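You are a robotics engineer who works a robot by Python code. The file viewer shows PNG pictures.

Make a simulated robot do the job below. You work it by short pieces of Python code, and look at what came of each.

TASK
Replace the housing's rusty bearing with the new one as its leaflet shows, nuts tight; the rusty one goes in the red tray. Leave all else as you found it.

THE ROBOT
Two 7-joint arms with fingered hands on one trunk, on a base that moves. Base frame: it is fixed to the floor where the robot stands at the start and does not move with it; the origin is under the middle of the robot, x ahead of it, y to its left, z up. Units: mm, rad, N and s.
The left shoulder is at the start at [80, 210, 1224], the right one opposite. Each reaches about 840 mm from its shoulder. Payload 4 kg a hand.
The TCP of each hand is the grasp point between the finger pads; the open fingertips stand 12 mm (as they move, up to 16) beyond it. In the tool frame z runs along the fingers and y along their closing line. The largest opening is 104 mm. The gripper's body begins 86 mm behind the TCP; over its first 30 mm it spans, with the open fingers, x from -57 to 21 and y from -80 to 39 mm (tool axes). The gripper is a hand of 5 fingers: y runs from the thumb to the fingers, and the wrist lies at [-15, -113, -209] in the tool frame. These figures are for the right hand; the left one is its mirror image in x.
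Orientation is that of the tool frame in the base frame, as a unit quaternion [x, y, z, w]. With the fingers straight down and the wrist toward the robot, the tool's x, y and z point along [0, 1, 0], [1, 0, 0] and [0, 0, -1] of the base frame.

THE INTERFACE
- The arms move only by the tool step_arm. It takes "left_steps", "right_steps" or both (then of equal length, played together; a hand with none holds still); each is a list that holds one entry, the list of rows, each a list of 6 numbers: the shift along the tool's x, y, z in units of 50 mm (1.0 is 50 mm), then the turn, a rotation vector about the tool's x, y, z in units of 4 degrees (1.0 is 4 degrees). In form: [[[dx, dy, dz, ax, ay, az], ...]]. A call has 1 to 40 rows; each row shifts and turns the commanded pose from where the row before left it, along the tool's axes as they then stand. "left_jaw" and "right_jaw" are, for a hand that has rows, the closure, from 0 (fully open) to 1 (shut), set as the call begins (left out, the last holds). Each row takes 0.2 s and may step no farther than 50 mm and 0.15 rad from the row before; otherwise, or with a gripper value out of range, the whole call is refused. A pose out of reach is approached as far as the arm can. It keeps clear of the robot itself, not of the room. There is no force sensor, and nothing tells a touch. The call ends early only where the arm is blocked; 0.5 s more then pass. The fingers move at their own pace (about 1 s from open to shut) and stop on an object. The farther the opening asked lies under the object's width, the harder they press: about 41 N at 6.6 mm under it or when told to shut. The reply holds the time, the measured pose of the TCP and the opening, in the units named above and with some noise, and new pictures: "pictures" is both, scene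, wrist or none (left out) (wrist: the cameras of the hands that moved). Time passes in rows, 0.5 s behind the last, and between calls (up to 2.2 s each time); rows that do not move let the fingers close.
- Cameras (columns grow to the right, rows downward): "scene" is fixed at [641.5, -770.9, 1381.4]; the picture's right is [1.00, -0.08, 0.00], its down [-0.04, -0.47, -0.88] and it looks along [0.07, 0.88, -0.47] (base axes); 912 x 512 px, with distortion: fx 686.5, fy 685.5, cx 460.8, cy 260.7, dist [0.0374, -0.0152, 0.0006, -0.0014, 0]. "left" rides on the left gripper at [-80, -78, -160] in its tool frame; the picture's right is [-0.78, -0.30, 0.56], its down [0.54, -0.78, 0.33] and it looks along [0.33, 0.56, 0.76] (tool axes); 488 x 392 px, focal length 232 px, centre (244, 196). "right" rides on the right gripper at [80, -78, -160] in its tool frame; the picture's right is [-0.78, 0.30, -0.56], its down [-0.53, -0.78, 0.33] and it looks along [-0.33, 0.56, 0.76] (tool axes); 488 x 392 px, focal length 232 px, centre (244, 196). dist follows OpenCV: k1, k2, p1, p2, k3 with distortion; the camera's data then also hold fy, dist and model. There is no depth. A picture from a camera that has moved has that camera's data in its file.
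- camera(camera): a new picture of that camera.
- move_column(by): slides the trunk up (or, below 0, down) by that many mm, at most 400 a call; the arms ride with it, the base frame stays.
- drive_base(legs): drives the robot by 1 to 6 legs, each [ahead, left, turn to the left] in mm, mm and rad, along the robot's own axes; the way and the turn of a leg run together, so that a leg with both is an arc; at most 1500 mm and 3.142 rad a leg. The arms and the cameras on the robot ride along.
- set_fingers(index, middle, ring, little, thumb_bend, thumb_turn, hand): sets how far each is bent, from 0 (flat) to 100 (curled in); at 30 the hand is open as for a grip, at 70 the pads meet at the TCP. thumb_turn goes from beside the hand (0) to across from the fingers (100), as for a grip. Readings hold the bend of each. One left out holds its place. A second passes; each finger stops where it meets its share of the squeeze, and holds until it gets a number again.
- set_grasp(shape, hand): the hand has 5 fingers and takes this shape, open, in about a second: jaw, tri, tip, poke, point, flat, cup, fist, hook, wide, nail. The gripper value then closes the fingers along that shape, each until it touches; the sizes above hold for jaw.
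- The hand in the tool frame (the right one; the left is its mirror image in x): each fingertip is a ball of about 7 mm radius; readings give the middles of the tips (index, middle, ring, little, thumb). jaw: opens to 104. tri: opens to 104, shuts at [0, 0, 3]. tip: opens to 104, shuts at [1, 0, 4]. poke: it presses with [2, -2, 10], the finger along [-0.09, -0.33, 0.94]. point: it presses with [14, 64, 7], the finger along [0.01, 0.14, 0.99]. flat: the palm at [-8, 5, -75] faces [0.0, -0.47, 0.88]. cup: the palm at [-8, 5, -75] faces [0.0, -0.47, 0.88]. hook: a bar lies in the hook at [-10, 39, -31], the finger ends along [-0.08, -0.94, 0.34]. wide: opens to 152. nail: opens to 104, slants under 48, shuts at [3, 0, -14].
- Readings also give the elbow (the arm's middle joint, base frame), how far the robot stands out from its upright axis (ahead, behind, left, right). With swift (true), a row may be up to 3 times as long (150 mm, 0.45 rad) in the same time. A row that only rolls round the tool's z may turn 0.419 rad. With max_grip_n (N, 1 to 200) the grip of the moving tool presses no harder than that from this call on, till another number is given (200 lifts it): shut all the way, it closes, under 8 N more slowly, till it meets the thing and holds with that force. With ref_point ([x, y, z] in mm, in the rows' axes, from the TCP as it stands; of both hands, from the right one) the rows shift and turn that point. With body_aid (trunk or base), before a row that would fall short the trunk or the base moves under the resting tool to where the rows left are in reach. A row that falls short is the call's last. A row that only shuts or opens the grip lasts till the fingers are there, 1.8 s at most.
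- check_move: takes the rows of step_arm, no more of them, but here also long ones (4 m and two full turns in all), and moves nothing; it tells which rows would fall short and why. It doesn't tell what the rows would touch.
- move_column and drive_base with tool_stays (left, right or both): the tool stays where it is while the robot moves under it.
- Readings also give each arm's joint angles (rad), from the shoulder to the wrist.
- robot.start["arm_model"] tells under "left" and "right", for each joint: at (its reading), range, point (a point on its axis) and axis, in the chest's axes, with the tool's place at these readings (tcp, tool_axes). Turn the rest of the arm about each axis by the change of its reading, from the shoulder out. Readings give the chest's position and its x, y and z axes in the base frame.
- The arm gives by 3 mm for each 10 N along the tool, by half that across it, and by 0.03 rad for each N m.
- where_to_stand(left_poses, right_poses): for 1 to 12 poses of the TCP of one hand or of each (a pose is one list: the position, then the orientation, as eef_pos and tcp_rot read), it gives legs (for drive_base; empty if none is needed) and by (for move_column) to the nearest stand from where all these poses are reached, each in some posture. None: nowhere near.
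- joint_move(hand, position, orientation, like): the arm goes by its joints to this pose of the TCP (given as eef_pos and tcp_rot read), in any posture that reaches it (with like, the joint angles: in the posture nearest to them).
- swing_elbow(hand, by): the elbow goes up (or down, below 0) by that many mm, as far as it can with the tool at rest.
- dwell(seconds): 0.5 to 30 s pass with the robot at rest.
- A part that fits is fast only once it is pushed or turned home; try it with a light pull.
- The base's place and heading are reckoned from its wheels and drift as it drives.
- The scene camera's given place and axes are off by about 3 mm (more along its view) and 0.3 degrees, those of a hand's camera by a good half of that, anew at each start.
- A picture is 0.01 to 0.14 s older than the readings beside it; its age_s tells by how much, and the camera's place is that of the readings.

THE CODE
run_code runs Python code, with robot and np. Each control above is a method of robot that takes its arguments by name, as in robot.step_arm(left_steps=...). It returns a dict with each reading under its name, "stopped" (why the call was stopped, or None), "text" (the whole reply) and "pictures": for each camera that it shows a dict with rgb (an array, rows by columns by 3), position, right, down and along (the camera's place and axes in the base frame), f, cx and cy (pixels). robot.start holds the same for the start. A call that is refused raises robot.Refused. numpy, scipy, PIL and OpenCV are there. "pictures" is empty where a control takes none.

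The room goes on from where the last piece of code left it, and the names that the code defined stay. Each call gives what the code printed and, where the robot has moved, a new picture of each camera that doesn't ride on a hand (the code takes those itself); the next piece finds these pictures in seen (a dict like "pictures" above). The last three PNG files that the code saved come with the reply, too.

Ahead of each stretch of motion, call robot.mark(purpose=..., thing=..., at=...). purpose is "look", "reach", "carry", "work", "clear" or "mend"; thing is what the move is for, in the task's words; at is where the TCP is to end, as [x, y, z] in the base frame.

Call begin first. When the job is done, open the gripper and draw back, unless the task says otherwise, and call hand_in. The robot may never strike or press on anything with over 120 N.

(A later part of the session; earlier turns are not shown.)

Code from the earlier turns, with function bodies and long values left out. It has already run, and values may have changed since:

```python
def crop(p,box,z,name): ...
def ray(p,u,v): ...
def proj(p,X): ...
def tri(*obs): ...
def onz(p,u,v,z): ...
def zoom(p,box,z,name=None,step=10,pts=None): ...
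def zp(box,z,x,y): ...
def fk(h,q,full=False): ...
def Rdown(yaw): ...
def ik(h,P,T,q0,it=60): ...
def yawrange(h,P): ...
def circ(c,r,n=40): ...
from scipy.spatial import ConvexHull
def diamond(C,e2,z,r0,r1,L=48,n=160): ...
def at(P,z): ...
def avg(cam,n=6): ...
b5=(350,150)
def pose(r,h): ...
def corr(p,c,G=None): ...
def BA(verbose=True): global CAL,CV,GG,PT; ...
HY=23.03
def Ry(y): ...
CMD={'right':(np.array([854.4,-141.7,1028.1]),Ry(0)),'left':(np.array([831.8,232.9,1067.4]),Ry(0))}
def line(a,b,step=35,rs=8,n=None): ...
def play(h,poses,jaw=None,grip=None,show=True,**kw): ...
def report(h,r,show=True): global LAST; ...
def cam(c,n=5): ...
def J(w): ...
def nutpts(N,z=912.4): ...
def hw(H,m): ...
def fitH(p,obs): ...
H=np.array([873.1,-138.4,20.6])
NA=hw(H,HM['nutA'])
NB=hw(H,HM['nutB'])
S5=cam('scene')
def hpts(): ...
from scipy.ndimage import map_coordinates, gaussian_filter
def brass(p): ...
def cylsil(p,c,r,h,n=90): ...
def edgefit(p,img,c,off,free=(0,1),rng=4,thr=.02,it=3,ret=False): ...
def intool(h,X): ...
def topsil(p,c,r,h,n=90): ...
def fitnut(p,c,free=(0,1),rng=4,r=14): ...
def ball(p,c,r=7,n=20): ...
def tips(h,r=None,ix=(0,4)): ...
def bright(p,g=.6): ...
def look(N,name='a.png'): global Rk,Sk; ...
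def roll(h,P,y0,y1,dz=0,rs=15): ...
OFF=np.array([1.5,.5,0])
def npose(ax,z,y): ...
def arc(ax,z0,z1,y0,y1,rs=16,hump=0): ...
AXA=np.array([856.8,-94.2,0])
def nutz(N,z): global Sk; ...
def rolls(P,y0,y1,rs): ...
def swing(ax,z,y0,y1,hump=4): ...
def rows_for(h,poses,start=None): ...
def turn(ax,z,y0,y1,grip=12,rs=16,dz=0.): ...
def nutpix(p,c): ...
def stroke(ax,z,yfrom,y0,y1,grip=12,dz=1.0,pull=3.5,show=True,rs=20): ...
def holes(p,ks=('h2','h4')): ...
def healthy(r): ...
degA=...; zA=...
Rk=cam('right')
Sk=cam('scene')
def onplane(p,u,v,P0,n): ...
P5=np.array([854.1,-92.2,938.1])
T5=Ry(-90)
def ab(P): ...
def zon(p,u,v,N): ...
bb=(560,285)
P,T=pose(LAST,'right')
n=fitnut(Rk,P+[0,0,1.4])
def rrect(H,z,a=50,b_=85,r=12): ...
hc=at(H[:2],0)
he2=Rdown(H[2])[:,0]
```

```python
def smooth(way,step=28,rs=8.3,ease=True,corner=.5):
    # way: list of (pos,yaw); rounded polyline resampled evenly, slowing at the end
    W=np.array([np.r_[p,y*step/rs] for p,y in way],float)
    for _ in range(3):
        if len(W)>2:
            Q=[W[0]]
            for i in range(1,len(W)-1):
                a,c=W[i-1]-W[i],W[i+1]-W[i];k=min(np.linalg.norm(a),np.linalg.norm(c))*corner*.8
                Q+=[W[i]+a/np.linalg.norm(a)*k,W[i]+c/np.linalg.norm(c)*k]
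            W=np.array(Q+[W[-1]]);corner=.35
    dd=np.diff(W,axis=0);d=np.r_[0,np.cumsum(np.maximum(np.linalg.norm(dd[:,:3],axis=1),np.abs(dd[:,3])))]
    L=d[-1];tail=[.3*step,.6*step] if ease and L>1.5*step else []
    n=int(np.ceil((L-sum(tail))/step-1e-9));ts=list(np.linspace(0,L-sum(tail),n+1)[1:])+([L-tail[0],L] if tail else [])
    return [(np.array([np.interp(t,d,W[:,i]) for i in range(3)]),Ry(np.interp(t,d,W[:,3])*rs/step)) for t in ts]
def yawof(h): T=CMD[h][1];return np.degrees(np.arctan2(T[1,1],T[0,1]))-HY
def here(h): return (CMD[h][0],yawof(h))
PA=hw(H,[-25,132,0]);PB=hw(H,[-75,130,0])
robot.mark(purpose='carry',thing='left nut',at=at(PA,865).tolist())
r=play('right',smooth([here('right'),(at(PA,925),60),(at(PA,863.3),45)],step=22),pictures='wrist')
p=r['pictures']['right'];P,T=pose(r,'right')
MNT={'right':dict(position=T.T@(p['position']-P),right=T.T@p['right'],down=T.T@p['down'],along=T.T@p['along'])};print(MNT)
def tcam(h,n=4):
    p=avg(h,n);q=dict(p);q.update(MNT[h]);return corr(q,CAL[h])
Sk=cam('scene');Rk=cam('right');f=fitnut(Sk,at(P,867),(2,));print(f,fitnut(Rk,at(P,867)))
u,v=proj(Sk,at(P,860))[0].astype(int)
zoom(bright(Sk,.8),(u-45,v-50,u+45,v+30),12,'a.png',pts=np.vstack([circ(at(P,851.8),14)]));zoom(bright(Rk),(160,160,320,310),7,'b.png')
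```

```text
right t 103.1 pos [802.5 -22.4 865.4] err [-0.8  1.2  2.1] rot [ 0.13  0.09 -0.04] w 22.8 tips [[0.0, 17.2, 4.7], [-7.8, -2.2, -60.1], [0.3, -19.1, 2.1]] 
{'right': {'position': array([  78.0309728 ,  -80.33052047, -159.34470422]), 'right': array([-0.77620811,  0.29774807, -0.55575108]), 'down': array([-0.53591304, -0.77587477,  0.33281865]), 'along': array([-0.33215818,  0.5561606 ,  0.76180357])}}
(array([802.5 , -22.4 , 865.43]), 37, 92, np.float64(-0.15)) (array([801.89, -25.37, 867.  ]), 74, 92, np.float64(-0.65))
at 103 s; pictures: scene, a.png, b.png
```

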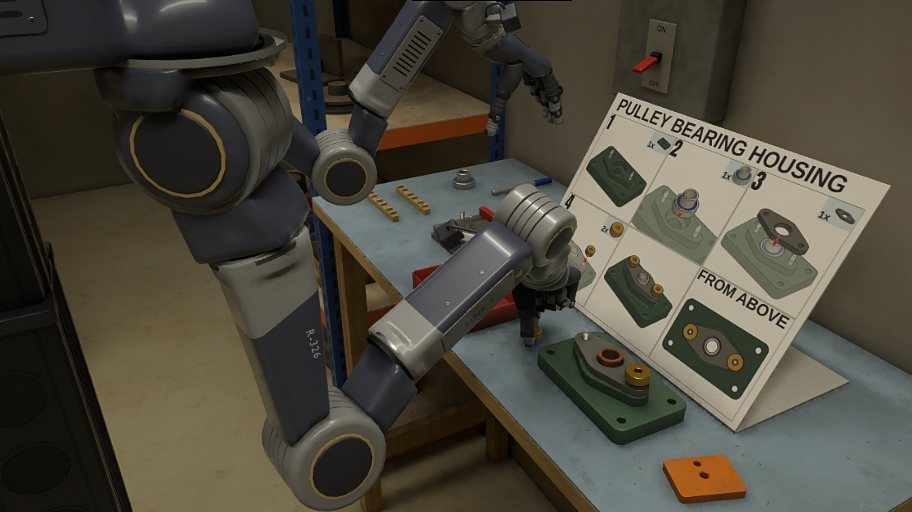

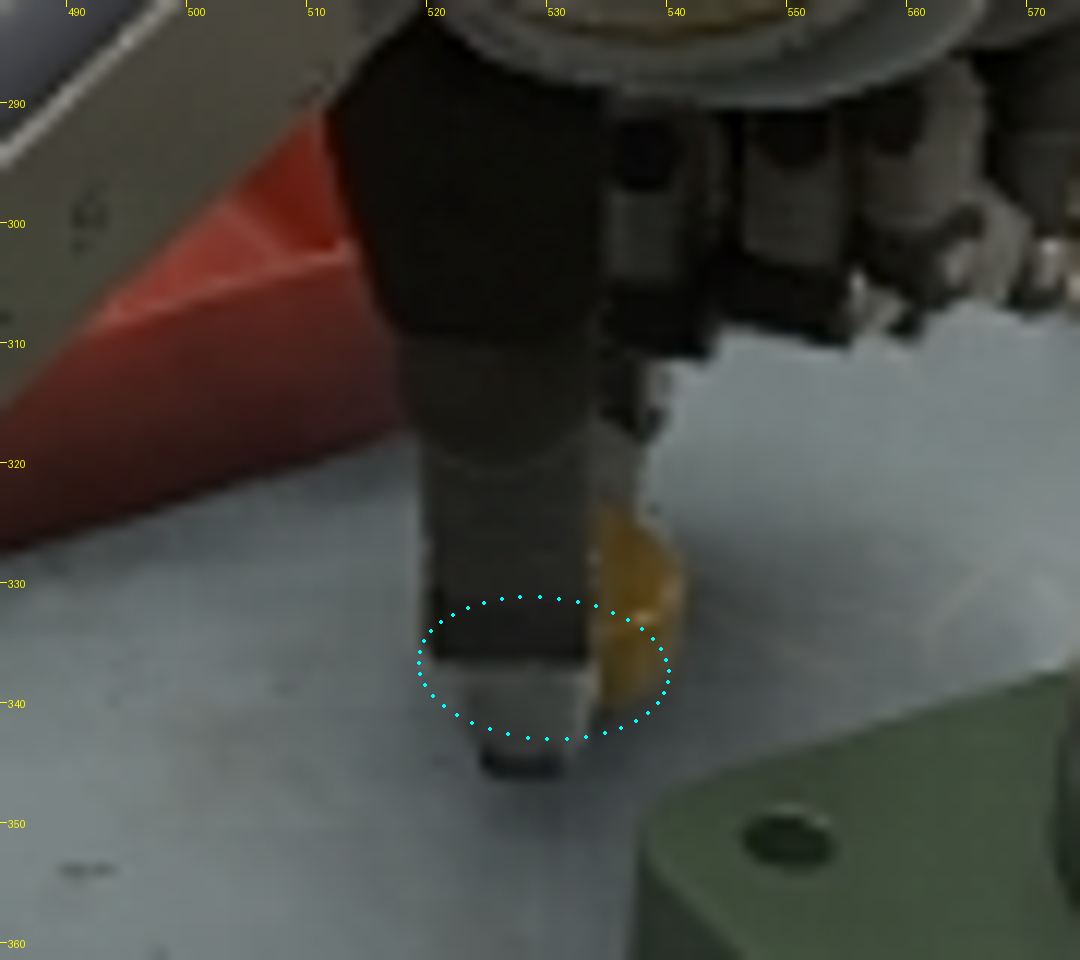

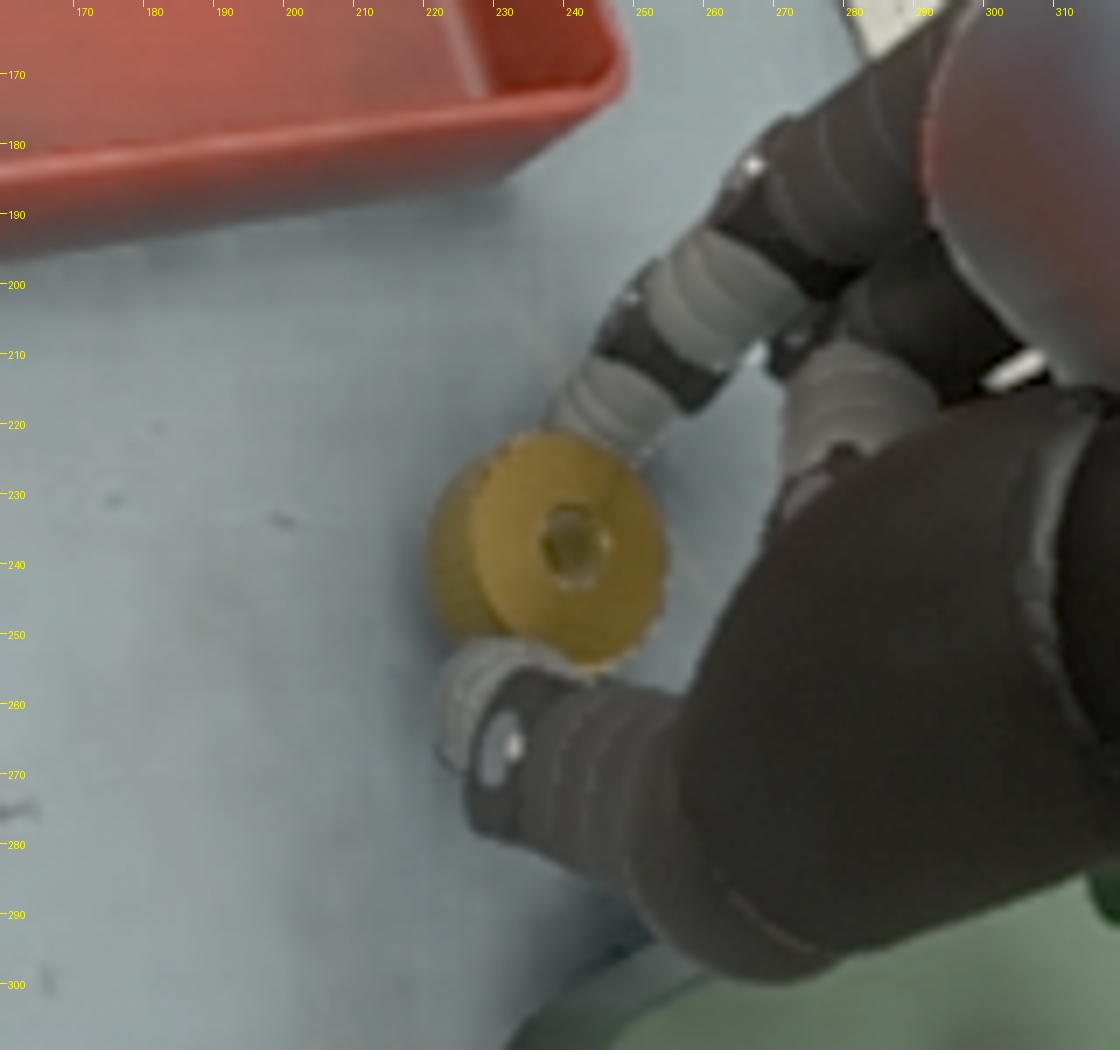

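```python
MNT['right']['position']=np.array([80.,-78,-160])
MNT['left']={k:v*[-1,1,1] for k,v in MNT['right'].items()};MNT['left']['right']=-MNT['left']['right']
AXB=at(AXA+NB-NA,0)
robot.mark(purpose='clear',thing='left nut',at=at(PA,900).tolist())
P,T=CMD['right']
r=play('right',[(P,T),(P+[0,0,8],T)],jaw=J(46),show=False)
robot.mark(purpose='reach',thing='right nut',at=at(NB,910).tolist())
gB=at(AXB,908.3)-Ry(-115)@OFF*.6
r=play('right',smooth([here('right'),(at(PA,938),25),(at(gB,938),-100),(gB,-115)],step=22))
look(NB)
Rt=tcam('right');print(fitnut(Rt,[0,0,-2]) if False else '')
Sk=cam('scene');fA=fitnut(Sk,at(PA,866),(0,1));print('parked A',fA,PA)
u,v=proj(Sk,at(PA,860))[0].astype(int)
zoom(bright(Sk,.8),(u-30,v-30,u+30,v+20),16,'b.png',pts=np.vstack([circ(at(fA[0],851.8),14),circ(fA[0],14)]))
```

```text
right t 109.5 pos [ 891.  -182.7  909.9] err [1.  1.3 1.6] rot [0.01 0.34 0.02] w 45.9 tips [[-0.1, 29.6, 4.5], [-8.0, -3.8, -48.4], [0.7, -30.7, 2.7]] 
nut (array([ 890.09, -183.15,  911.96]), 69, 92, np.float64(-0.13)) [-0.9  0.5 -2.1] scene z (array([ 890.13, -183.45,  910.53]), 33, 92, np.float64(-0.56)) [52.0, 93.0, 95.0, 96.0, 52.0, 100.0]

parked A (array([802.37, -25.09, 866.  ]), 77, 92, np.float64(-0.41)) [803.25541402 -23.63618249   0.        ]
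at 110 s; pictures: scene, a.png, b.png
```

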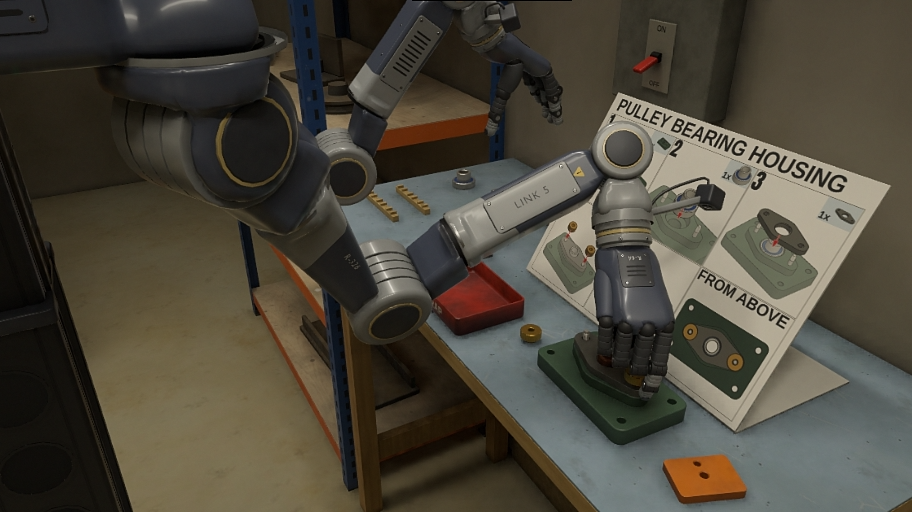

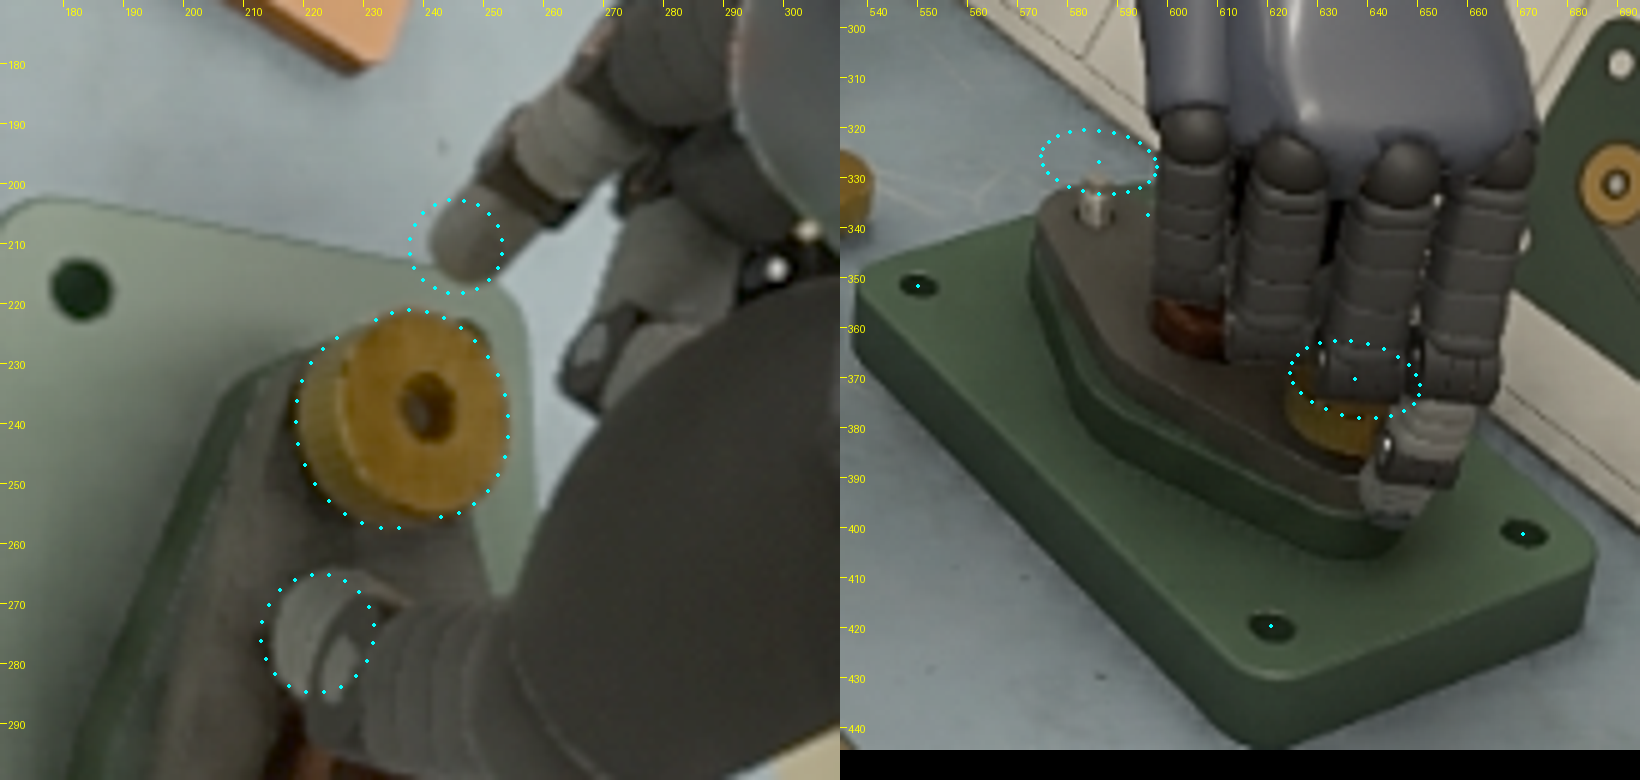

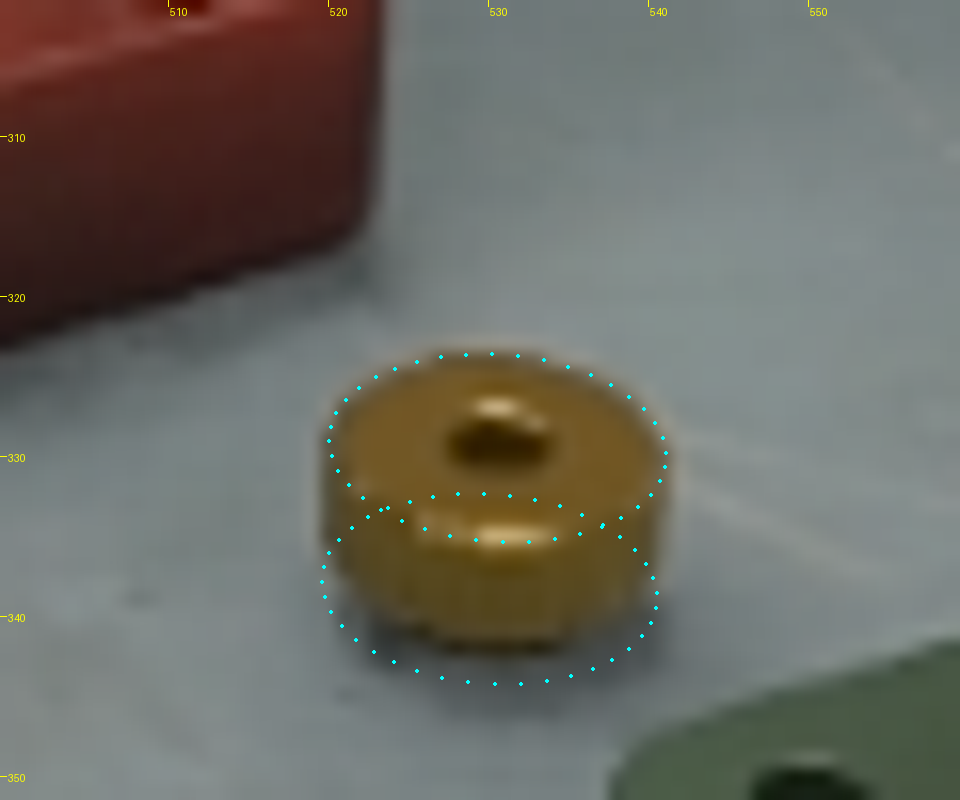

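```python
robot.mark(purpose='work',thing='right nut',at=at(NB,910).tolist())
P=CMD['right'][0]
r=play('right',[CMD['right']]+rolls(P,-115,-55,8.5),jaw=1,grip=20)
look(NB);print(holes(Sk,('h1','h2')))
```

```text
right t 112.8 pos [ 891.  -184.6  910.2] err [ 1.  -0.6  1.9] rot [-0.1  -0.06 -0.13] w 17.0 tips [[0.1, 17.2, 4.9], [-8.8, -2.3, -58.8], [1.1, -19.6, 3.0]] 
nut (array([ 890.03, -182.87,  911.96]), 70, 92, np.float64(-0.85)) [ 0.9 -1.7 -1.8] scene z (array([ 890.13, -183.45,  910.5 ]), 36, 92, np.float64(-0.76)) [62.0, 100.0, 100.0, 100.0, 61.0, 100.0]
{'h1': array([0.1, 0. ]), 'h2': array([0. , 0.2])}
at 113 s; pictures: scene, a.png
```

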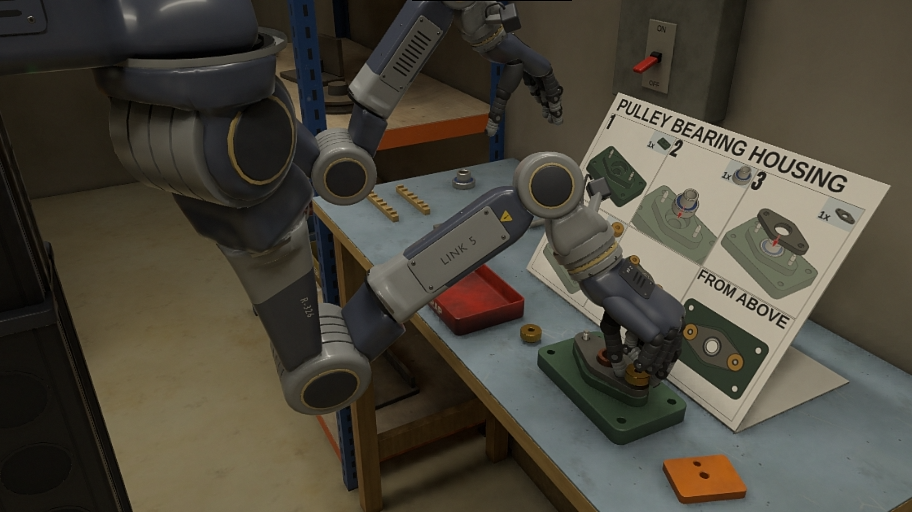

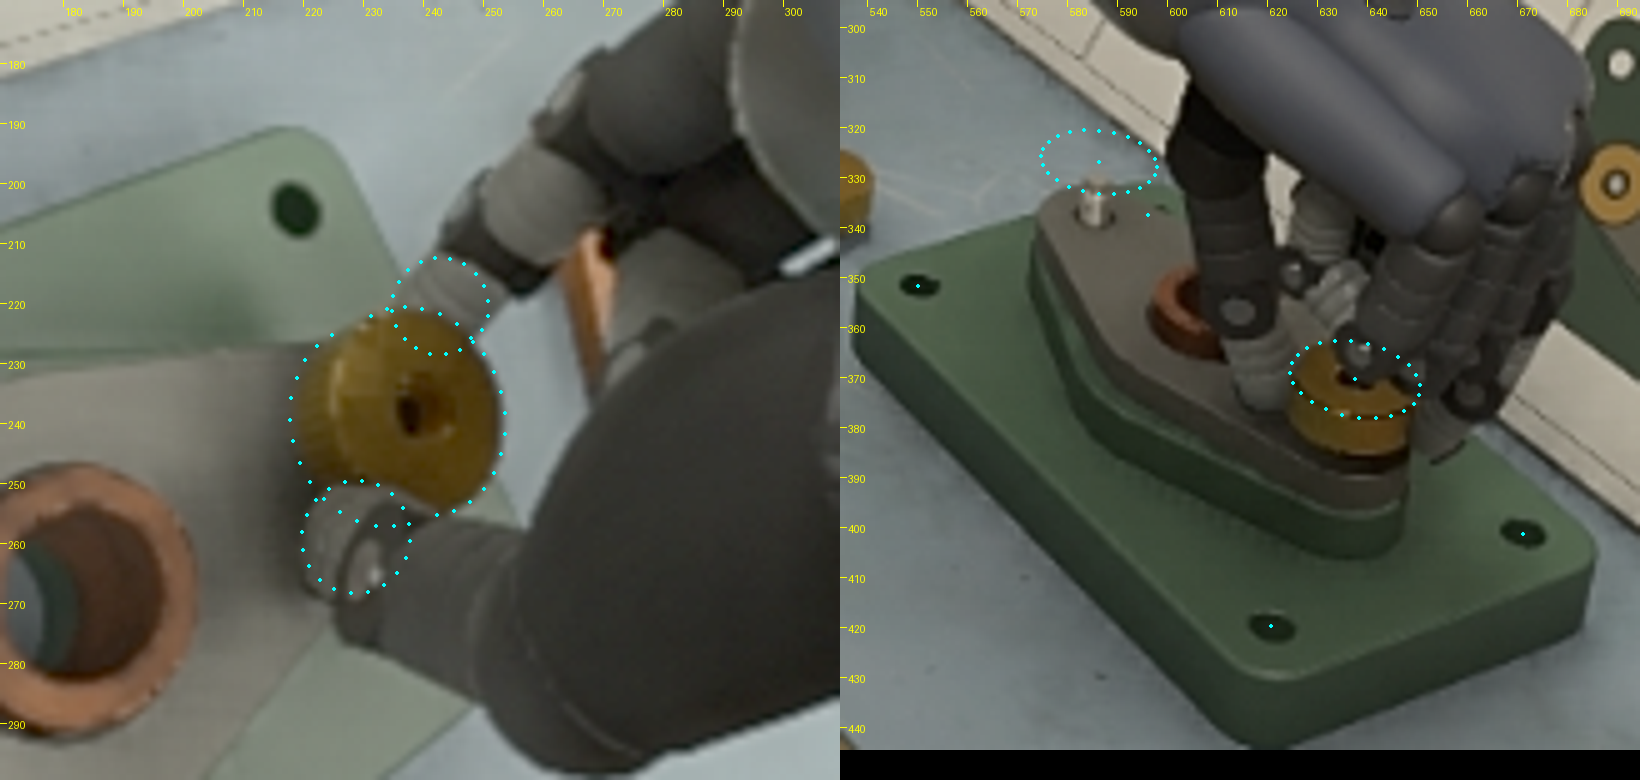

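```python
P=at(AXB,909)
r=play('right',[(P,Ry(-47))]+rolls(P,-47,112,20))
degB=227
def tnut(h='right',z=-2):
    Rt=tcam(h,3);f=gaussian_filter(Rt['rgb'].astype(float),(.4,.4,0));img=(f[...,0]-f[...,2])/(f.sum(2)+250)*2
    c=np.array([1,-1,z],float);off=cylsil(Rt,c,14,-10.5);return edgefit(Rt,img,c,off,(0,1),5)
print(tnut(),r['right_elbow'])
def healthy(r):
    t=r['right_fingertips'];return 31<t[0][1]-t[4][1]<41 and abs(t[0][0])<8 and abs(t[4][0])<8 and not r['stopped']
for i in range(3):
    z=911.4+degB/360*1.35
    r=stroke(AXB,z-3.3,112,-122,112,dz=1.0,pull=0.5);degB+=234
    t=tnut();print(degB,t)
    if not healthy(r) or np.abs(t[0][:2]).max()>4.5:break
look(at(NB,911.4+degB/360*1.35))
```

```text
right t 115.5 pos [ 890.5 -181.4  910.6] err [-0.4  2.9  1.6] rot [0.06 0.15 0.25] w 17.1 tips [[0.1, 17.2, 4.9], [-8.8, -2.3, -58.8], [1.1, -19.6, 3.0]] 
(array([ 2.05, -0.95, -2.  ]), 60, 92, np.float64(-0.14)) [709.8, -361.0, 1040.3]
right t 125.4 pos [ 890.  -182.9  910.8] err [-0.9  1.4  0.3] rot [0.47 0.07 0.25] w 23.1 tips [[1.1, 18.3, 3.9], [-8.9, -2.2, -59.0], [0.8, -17.9, 2.4]] 
461 (array([ 1.38,  0.2 , -2.  ]), 63, 92, np.float64(-0.27))
right t 134.5 pos [ 888.8 -182.3  912.2] err [-2.1  2.   0.9] rot [0.42 0.18 0.4 ] w 25.5 tips [[0.8, 16.1, 4.3], [-7.9, -1.2, -59.4], [0.2, -19.0, 1.5]] 
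695 (array([ 1.14, -1.29, -2.  ]), 63, 92, np.float64(-0.21))
right t 144.1 pos [ 890.6 -182.8  912.6] err [-0.3  1.5  0.4] rot [ 0.09 -0.21  0.25] w 23.7 tips [[0.6, 18.0, 4.1], [-8.1, -2.1, -59.1], [0.4, -18.1, 3.2]] 
929 (array([ 1.66,  0.32, -2.  ]), 65, 92, np.float64(-0.09))
nut (array([ 888.55, -185.22,  914.88]), 66, 92, np.float64(-0.0)) [ 3.2 -0.2 -2.3] scene z (array([ 890.13, -183.45,  914.44]), 74, 92, np.float64(0.13)) [61.0, 100.0, 100.0, 100.0, 62.0, 100.0]
at 144 s; pictures: scene, a.png
```

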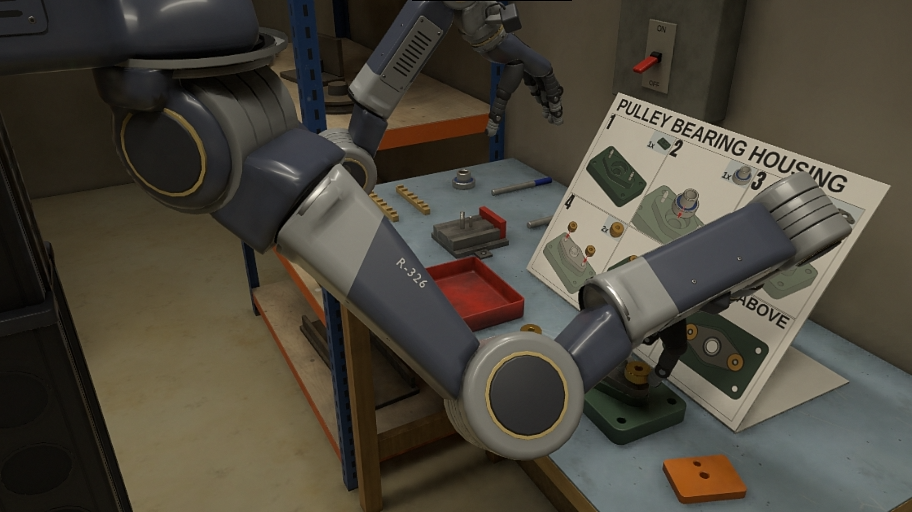

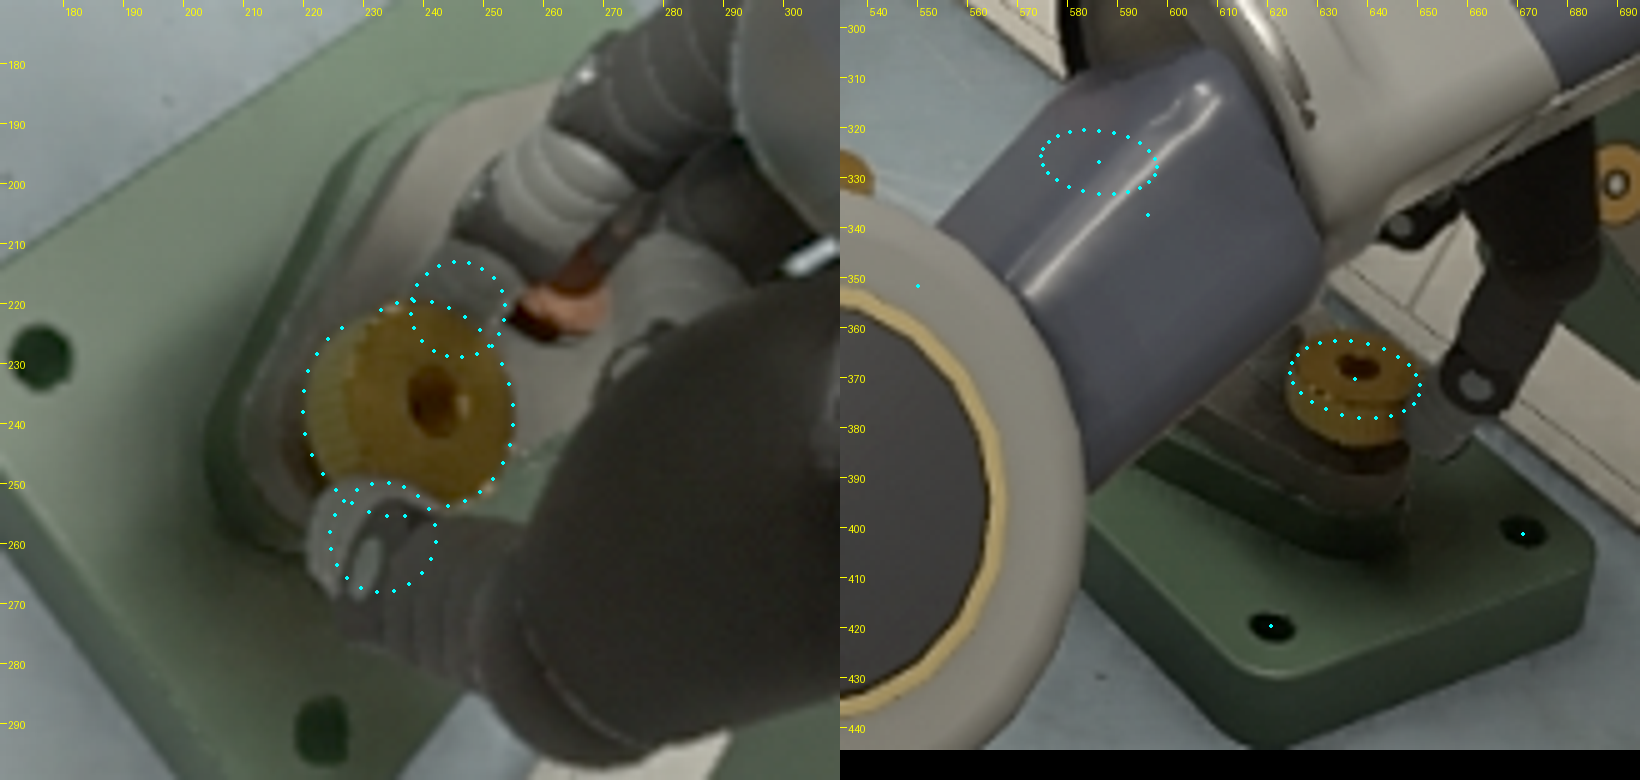

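```python
for i in range(4):
    z=911.4+degB/360*1.3
    last=degB>1300
    r=stroke(AXB,z-3.5,112,-122,112,dz=1.2,pull=4 if last else .5);degB+=234
    t=tnut();f=nutz(NB,z+(2.5 if last else 1));print(degB,t,f,holes(Sk))
    if not healthy(r) or np.abs(t[0][:2]).max()>4.5 or f[0][2]>z+2.6:break
look(at(NB,f[0][2]))
```

```text
right t 153.8 pos [ 890.7 -181.6  913.8] err [-0.2  2.7  0.8] rot [ 0.66 -0.1   0.62] w 19.7 tips [[1.6, 16.3, 3.7], [-7.4, -3.4, -58.2], [-0.1, -19.8, 2.6]] 
1163 (array([ 2.08, -1.69, -2.  ]), 66, 92, np.float64(-0.18)) (array([ 890.13, -183.45,  915.37]), 68, 92, np.float64(0.03)) {'h2': array([0.2, 0.2]), 'h4': array([ 0.1, -0.4])}
right t 163.6 pos [ 891.3 -180.9  915.1] err [0.4 3.4 1.3] rot [ 0.45 -0.19  0.62] w 26.0 tips [[0.7, 17.3, 2.6], [-7.6, -1.7, -58.4], [1.2, -19.1, 2.0]] 
1397 (array([ 2.23, -0.75, -2.  ]), 64, 92, np.float64(-0.22)) (array([ 890.13, -183.45,  916.31]), 54, 92, np.float64(0.01)) {'h2': array([0.1, 0.2]), 'h4': array([ 0.1, -0.3])}
right t 173.3 pos [ 889.2 -181.4  915.5] err [-1.7  2.9 -2.6] rot [ 0.55 -0.14  0.62] w 20.6 tips [[0.1, 17.4, 3.9], [-7.5, -3.0, -58.2], [0.3, -19.8, 2.1]] 
1631 (array([ 2.23, -1.93, -2.  ]), 69, 92, np.float64(-0.3)) (array([ 890.13, -183.45,  916.98]), 67, 92, np.float64(0.12)) {'h2': array([0.2, 0.2]), 'h4': array([-0. , -0.3])}
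right t 183.2 pos [ 890.7 -182.1  920.5] err [-0.2  2.2  1.5] rot [0.38 0.28 0.36] w 18.8 tips [[-0.2, 15.4, 4.3], [-8.7, -2.1, -58.6], [-1.5, -19.6, 3.2]] 
1865 (array([ 0.71, -2.2 , -2.  ]), 62, 92, np.float64(-0.33)) (array([ 890.13, -183.45,  921.92]), 28, 92, np.float64(-0.07)) {'h2': array([0.2, 0.2]), 'h4': array([ 0. , -0.3])}
nut (array([ 891.26, -186.16,  921.92]), 60, 92, np.float64(-0.51)) [ 2.5 -3.2 -1.4] scene z (array([ 890.13, -183.45,  921.87]), 28, 92, np.float64(-0.0)) [62.0, 100.0, 100.0, 100.0, 62.0, 100.0]
at 183 s; pictures: scene, a.png
```

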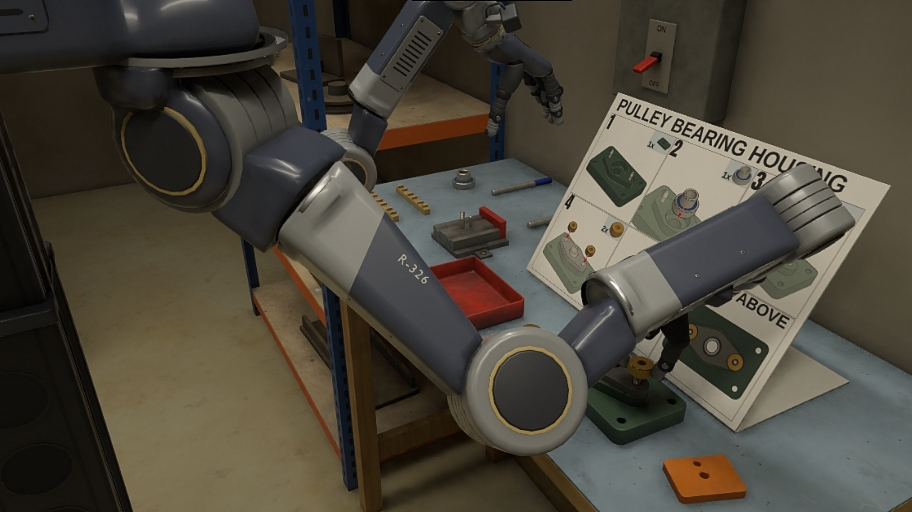

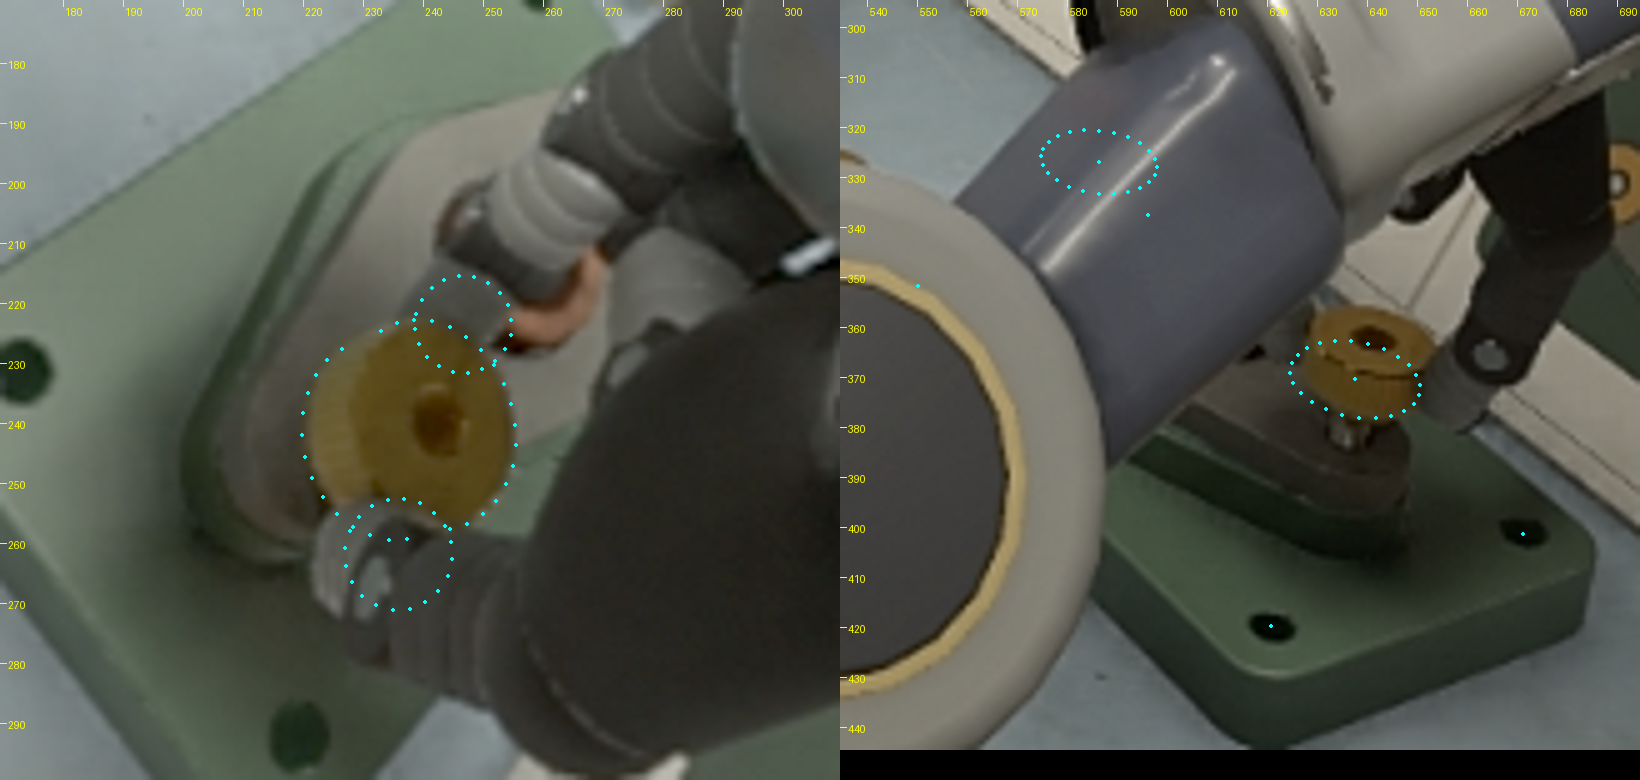

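```python
robot.mark(purpose='carry',thing='right nut',at=at(PB,865).tolist())
P,T=CMD['right']
ps=[(P+[0,0,7],T)]+smooth([(P+[0,0,7],112),(P+[0,0,28],106),(at(PB,930),52),(at(PB,863.3),40)],step=28)
r=play('right',ps)
print(tnut(),r['right_elbow'])
Sk=cam('scene');Rk=cam('right')
u,v=proj(Sk,at(PB,860))[0].astype(int)
zoom(bright(Sk,.8),(u-45,v-50,u+45,v+30),12,'a.png',pts=np.vstack([circ(at(PB,851.8),14)]));zoom(bright(Rk),(160,160,320,310),7,'b.png')
```

```text
right t 186.0 pos [758.9 -43.6 865. ] err [ 1.7 -0.5  1.7] rot [0.16 0.2  0.37] w 20.2 tips [[-0.2, 15.4, 4.3], [-8.7, -2.1, -58.6], [0.3, -21.8, 3.3]] 
(array([ 0.95, -2.36, -2.  ]), 73, 92, np.float64(-0.66)) [515.4, -315.6, 931.5]
at 186 s; pictures: scene, a.png, b.png
```

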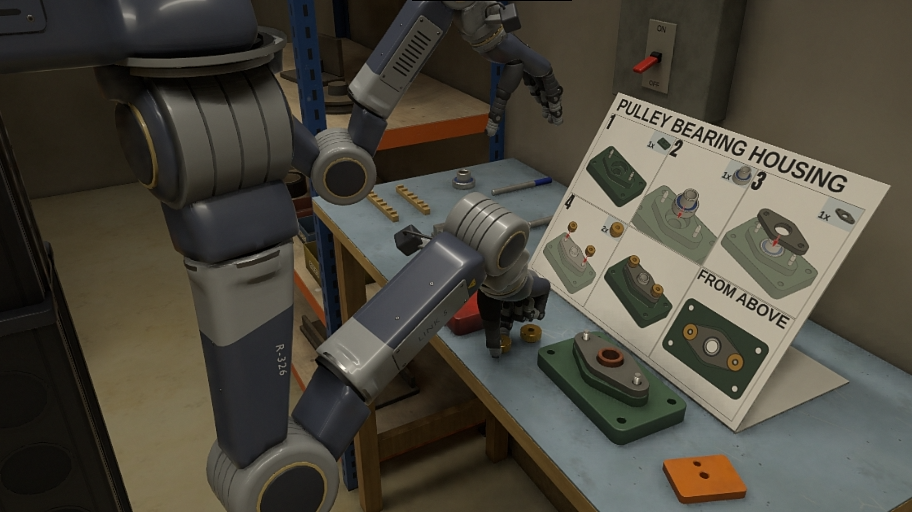

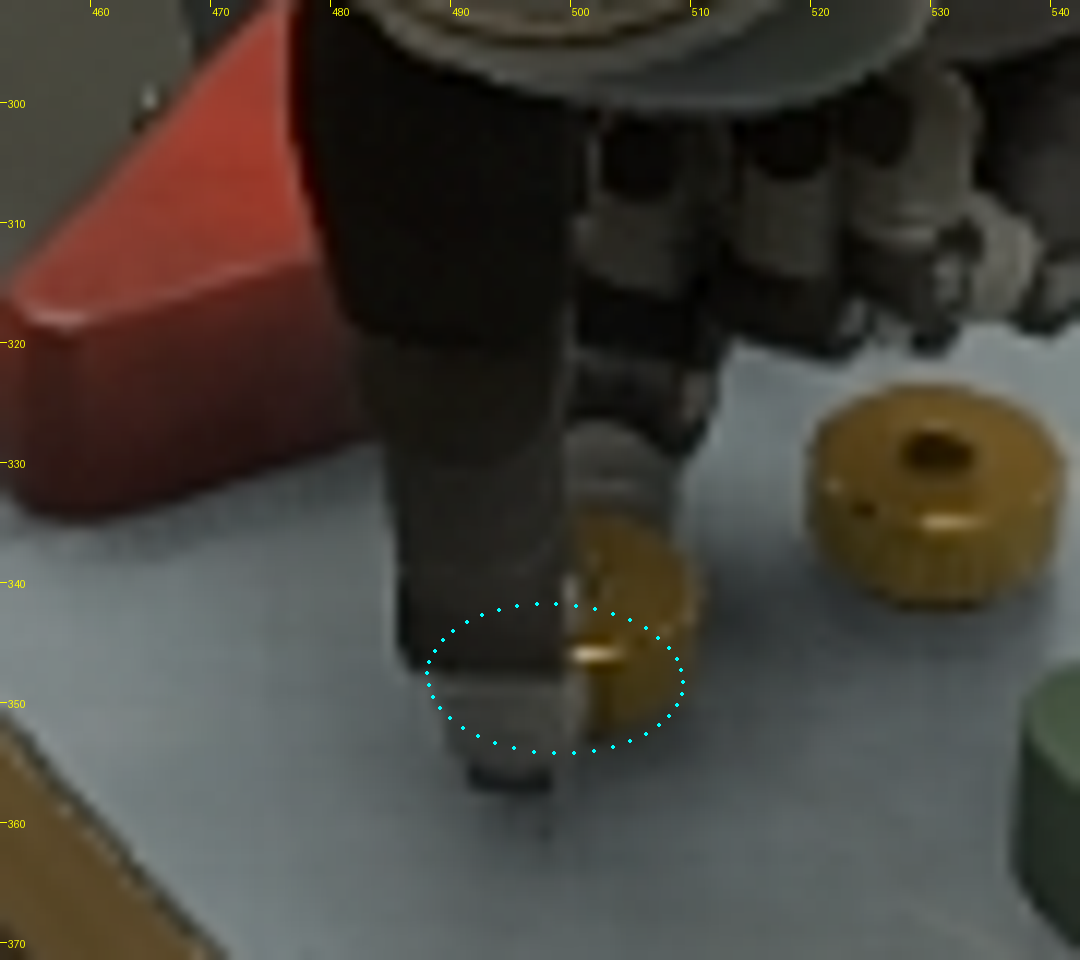

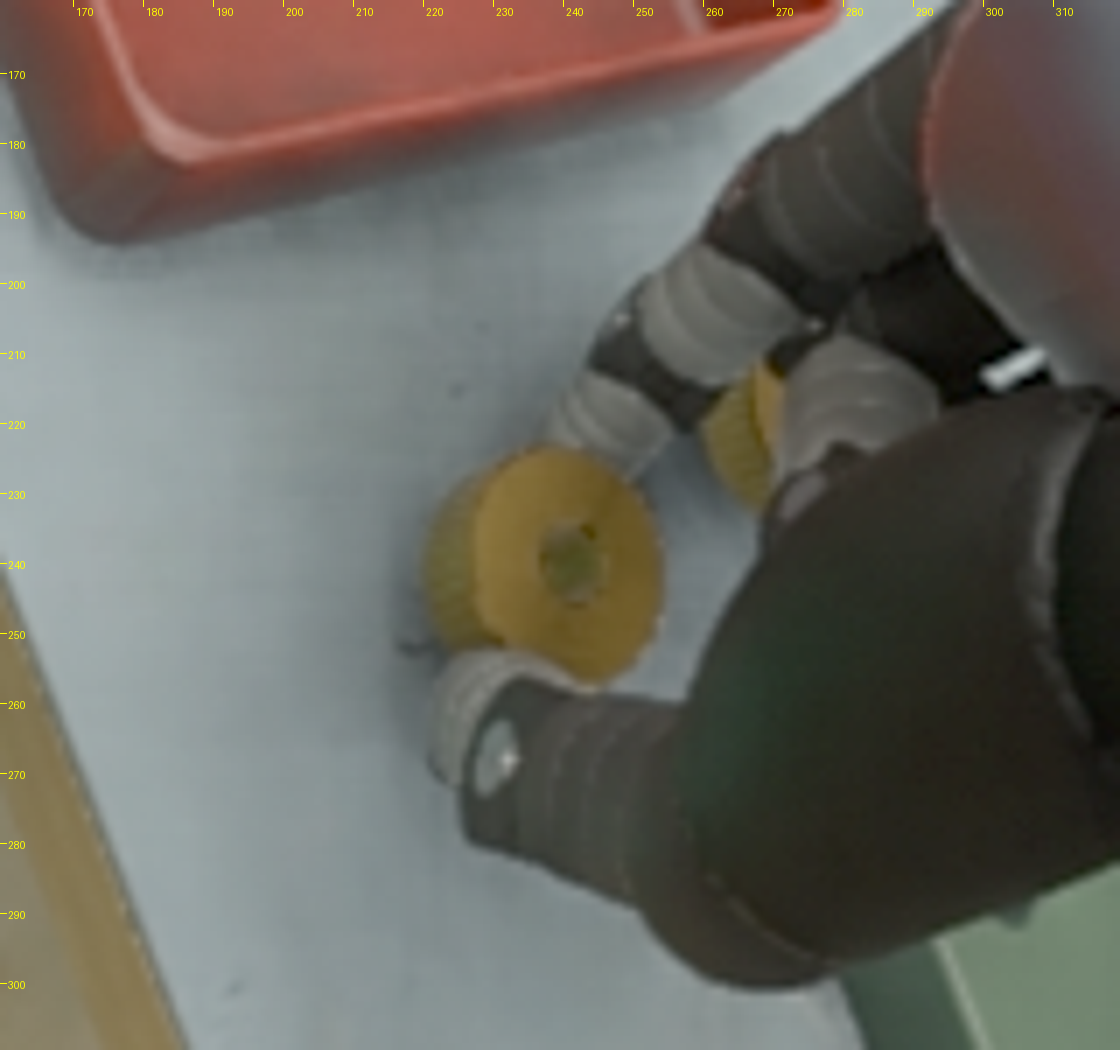

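```python
robot.mark(purpose='clear',thing='right nut',at=at(PB,900).tolist())
P,T=CMD['right']
r=play('right',[(P,T),(P+[0,0,8],T)],jaw=J(44),show=False)
YH=H[2]-HY
robot.mark(purpose='reach',thing='cover',at=at(hc,897).tolist())
r=play('right',smooth([here('right'),(at(PB,945),30),(at(hc,945),YH),(at(hc,930),YH)],step=30))
r=robot.set_grasp(shape='tri',hand='right');report('right',r)
Rk=cam('right');Sk=cam('scene');Sbare=Sk
fB=fitnut(Sk,at(PB,866),(0,1));print('parked B',fB)
pts=np.vstack([diamond(hc,he2,896,29,13,n=80),diamond(hc,he2,886,32.5,15,n=80),circ(at(NA,896),5,10),circ(at(NB,896),5,10),circ(at(hc,902.6),15,20)])
zoom(bright(Rk),(140,170,320,330),7,'a.png',pts=pts);zoom(bright(Sk,.8),(550,280,680,420),9,'b.png',pts=pts)
```

```text
right t 190.0 pos [ 874.8 -137.9  931.2] err [1.7 0.5 1.2] rot [0.1  0.35 0.02] w 42.6 tips [[-0.5, 29.3, 5.5], [-8.2, -3.4, -46.5], [-0.1, -29.6, 2.8]] 
right t 190.9 pos [ 874.4 -138.   931.1] err [1.3 0.4 1.1] rot [0.1  0.35 0.27] w 100.5 tips [[8.4, 58.5, 3.5], [-9.0, 55.5, 4.2], [0.7, -60.1, 2.5]] 
parked B (array([757.46, -47.47, 866.  ]), 80, 92, np.float64(-0.43))
at 191 s; pictures: scene, a.png, b.png
```

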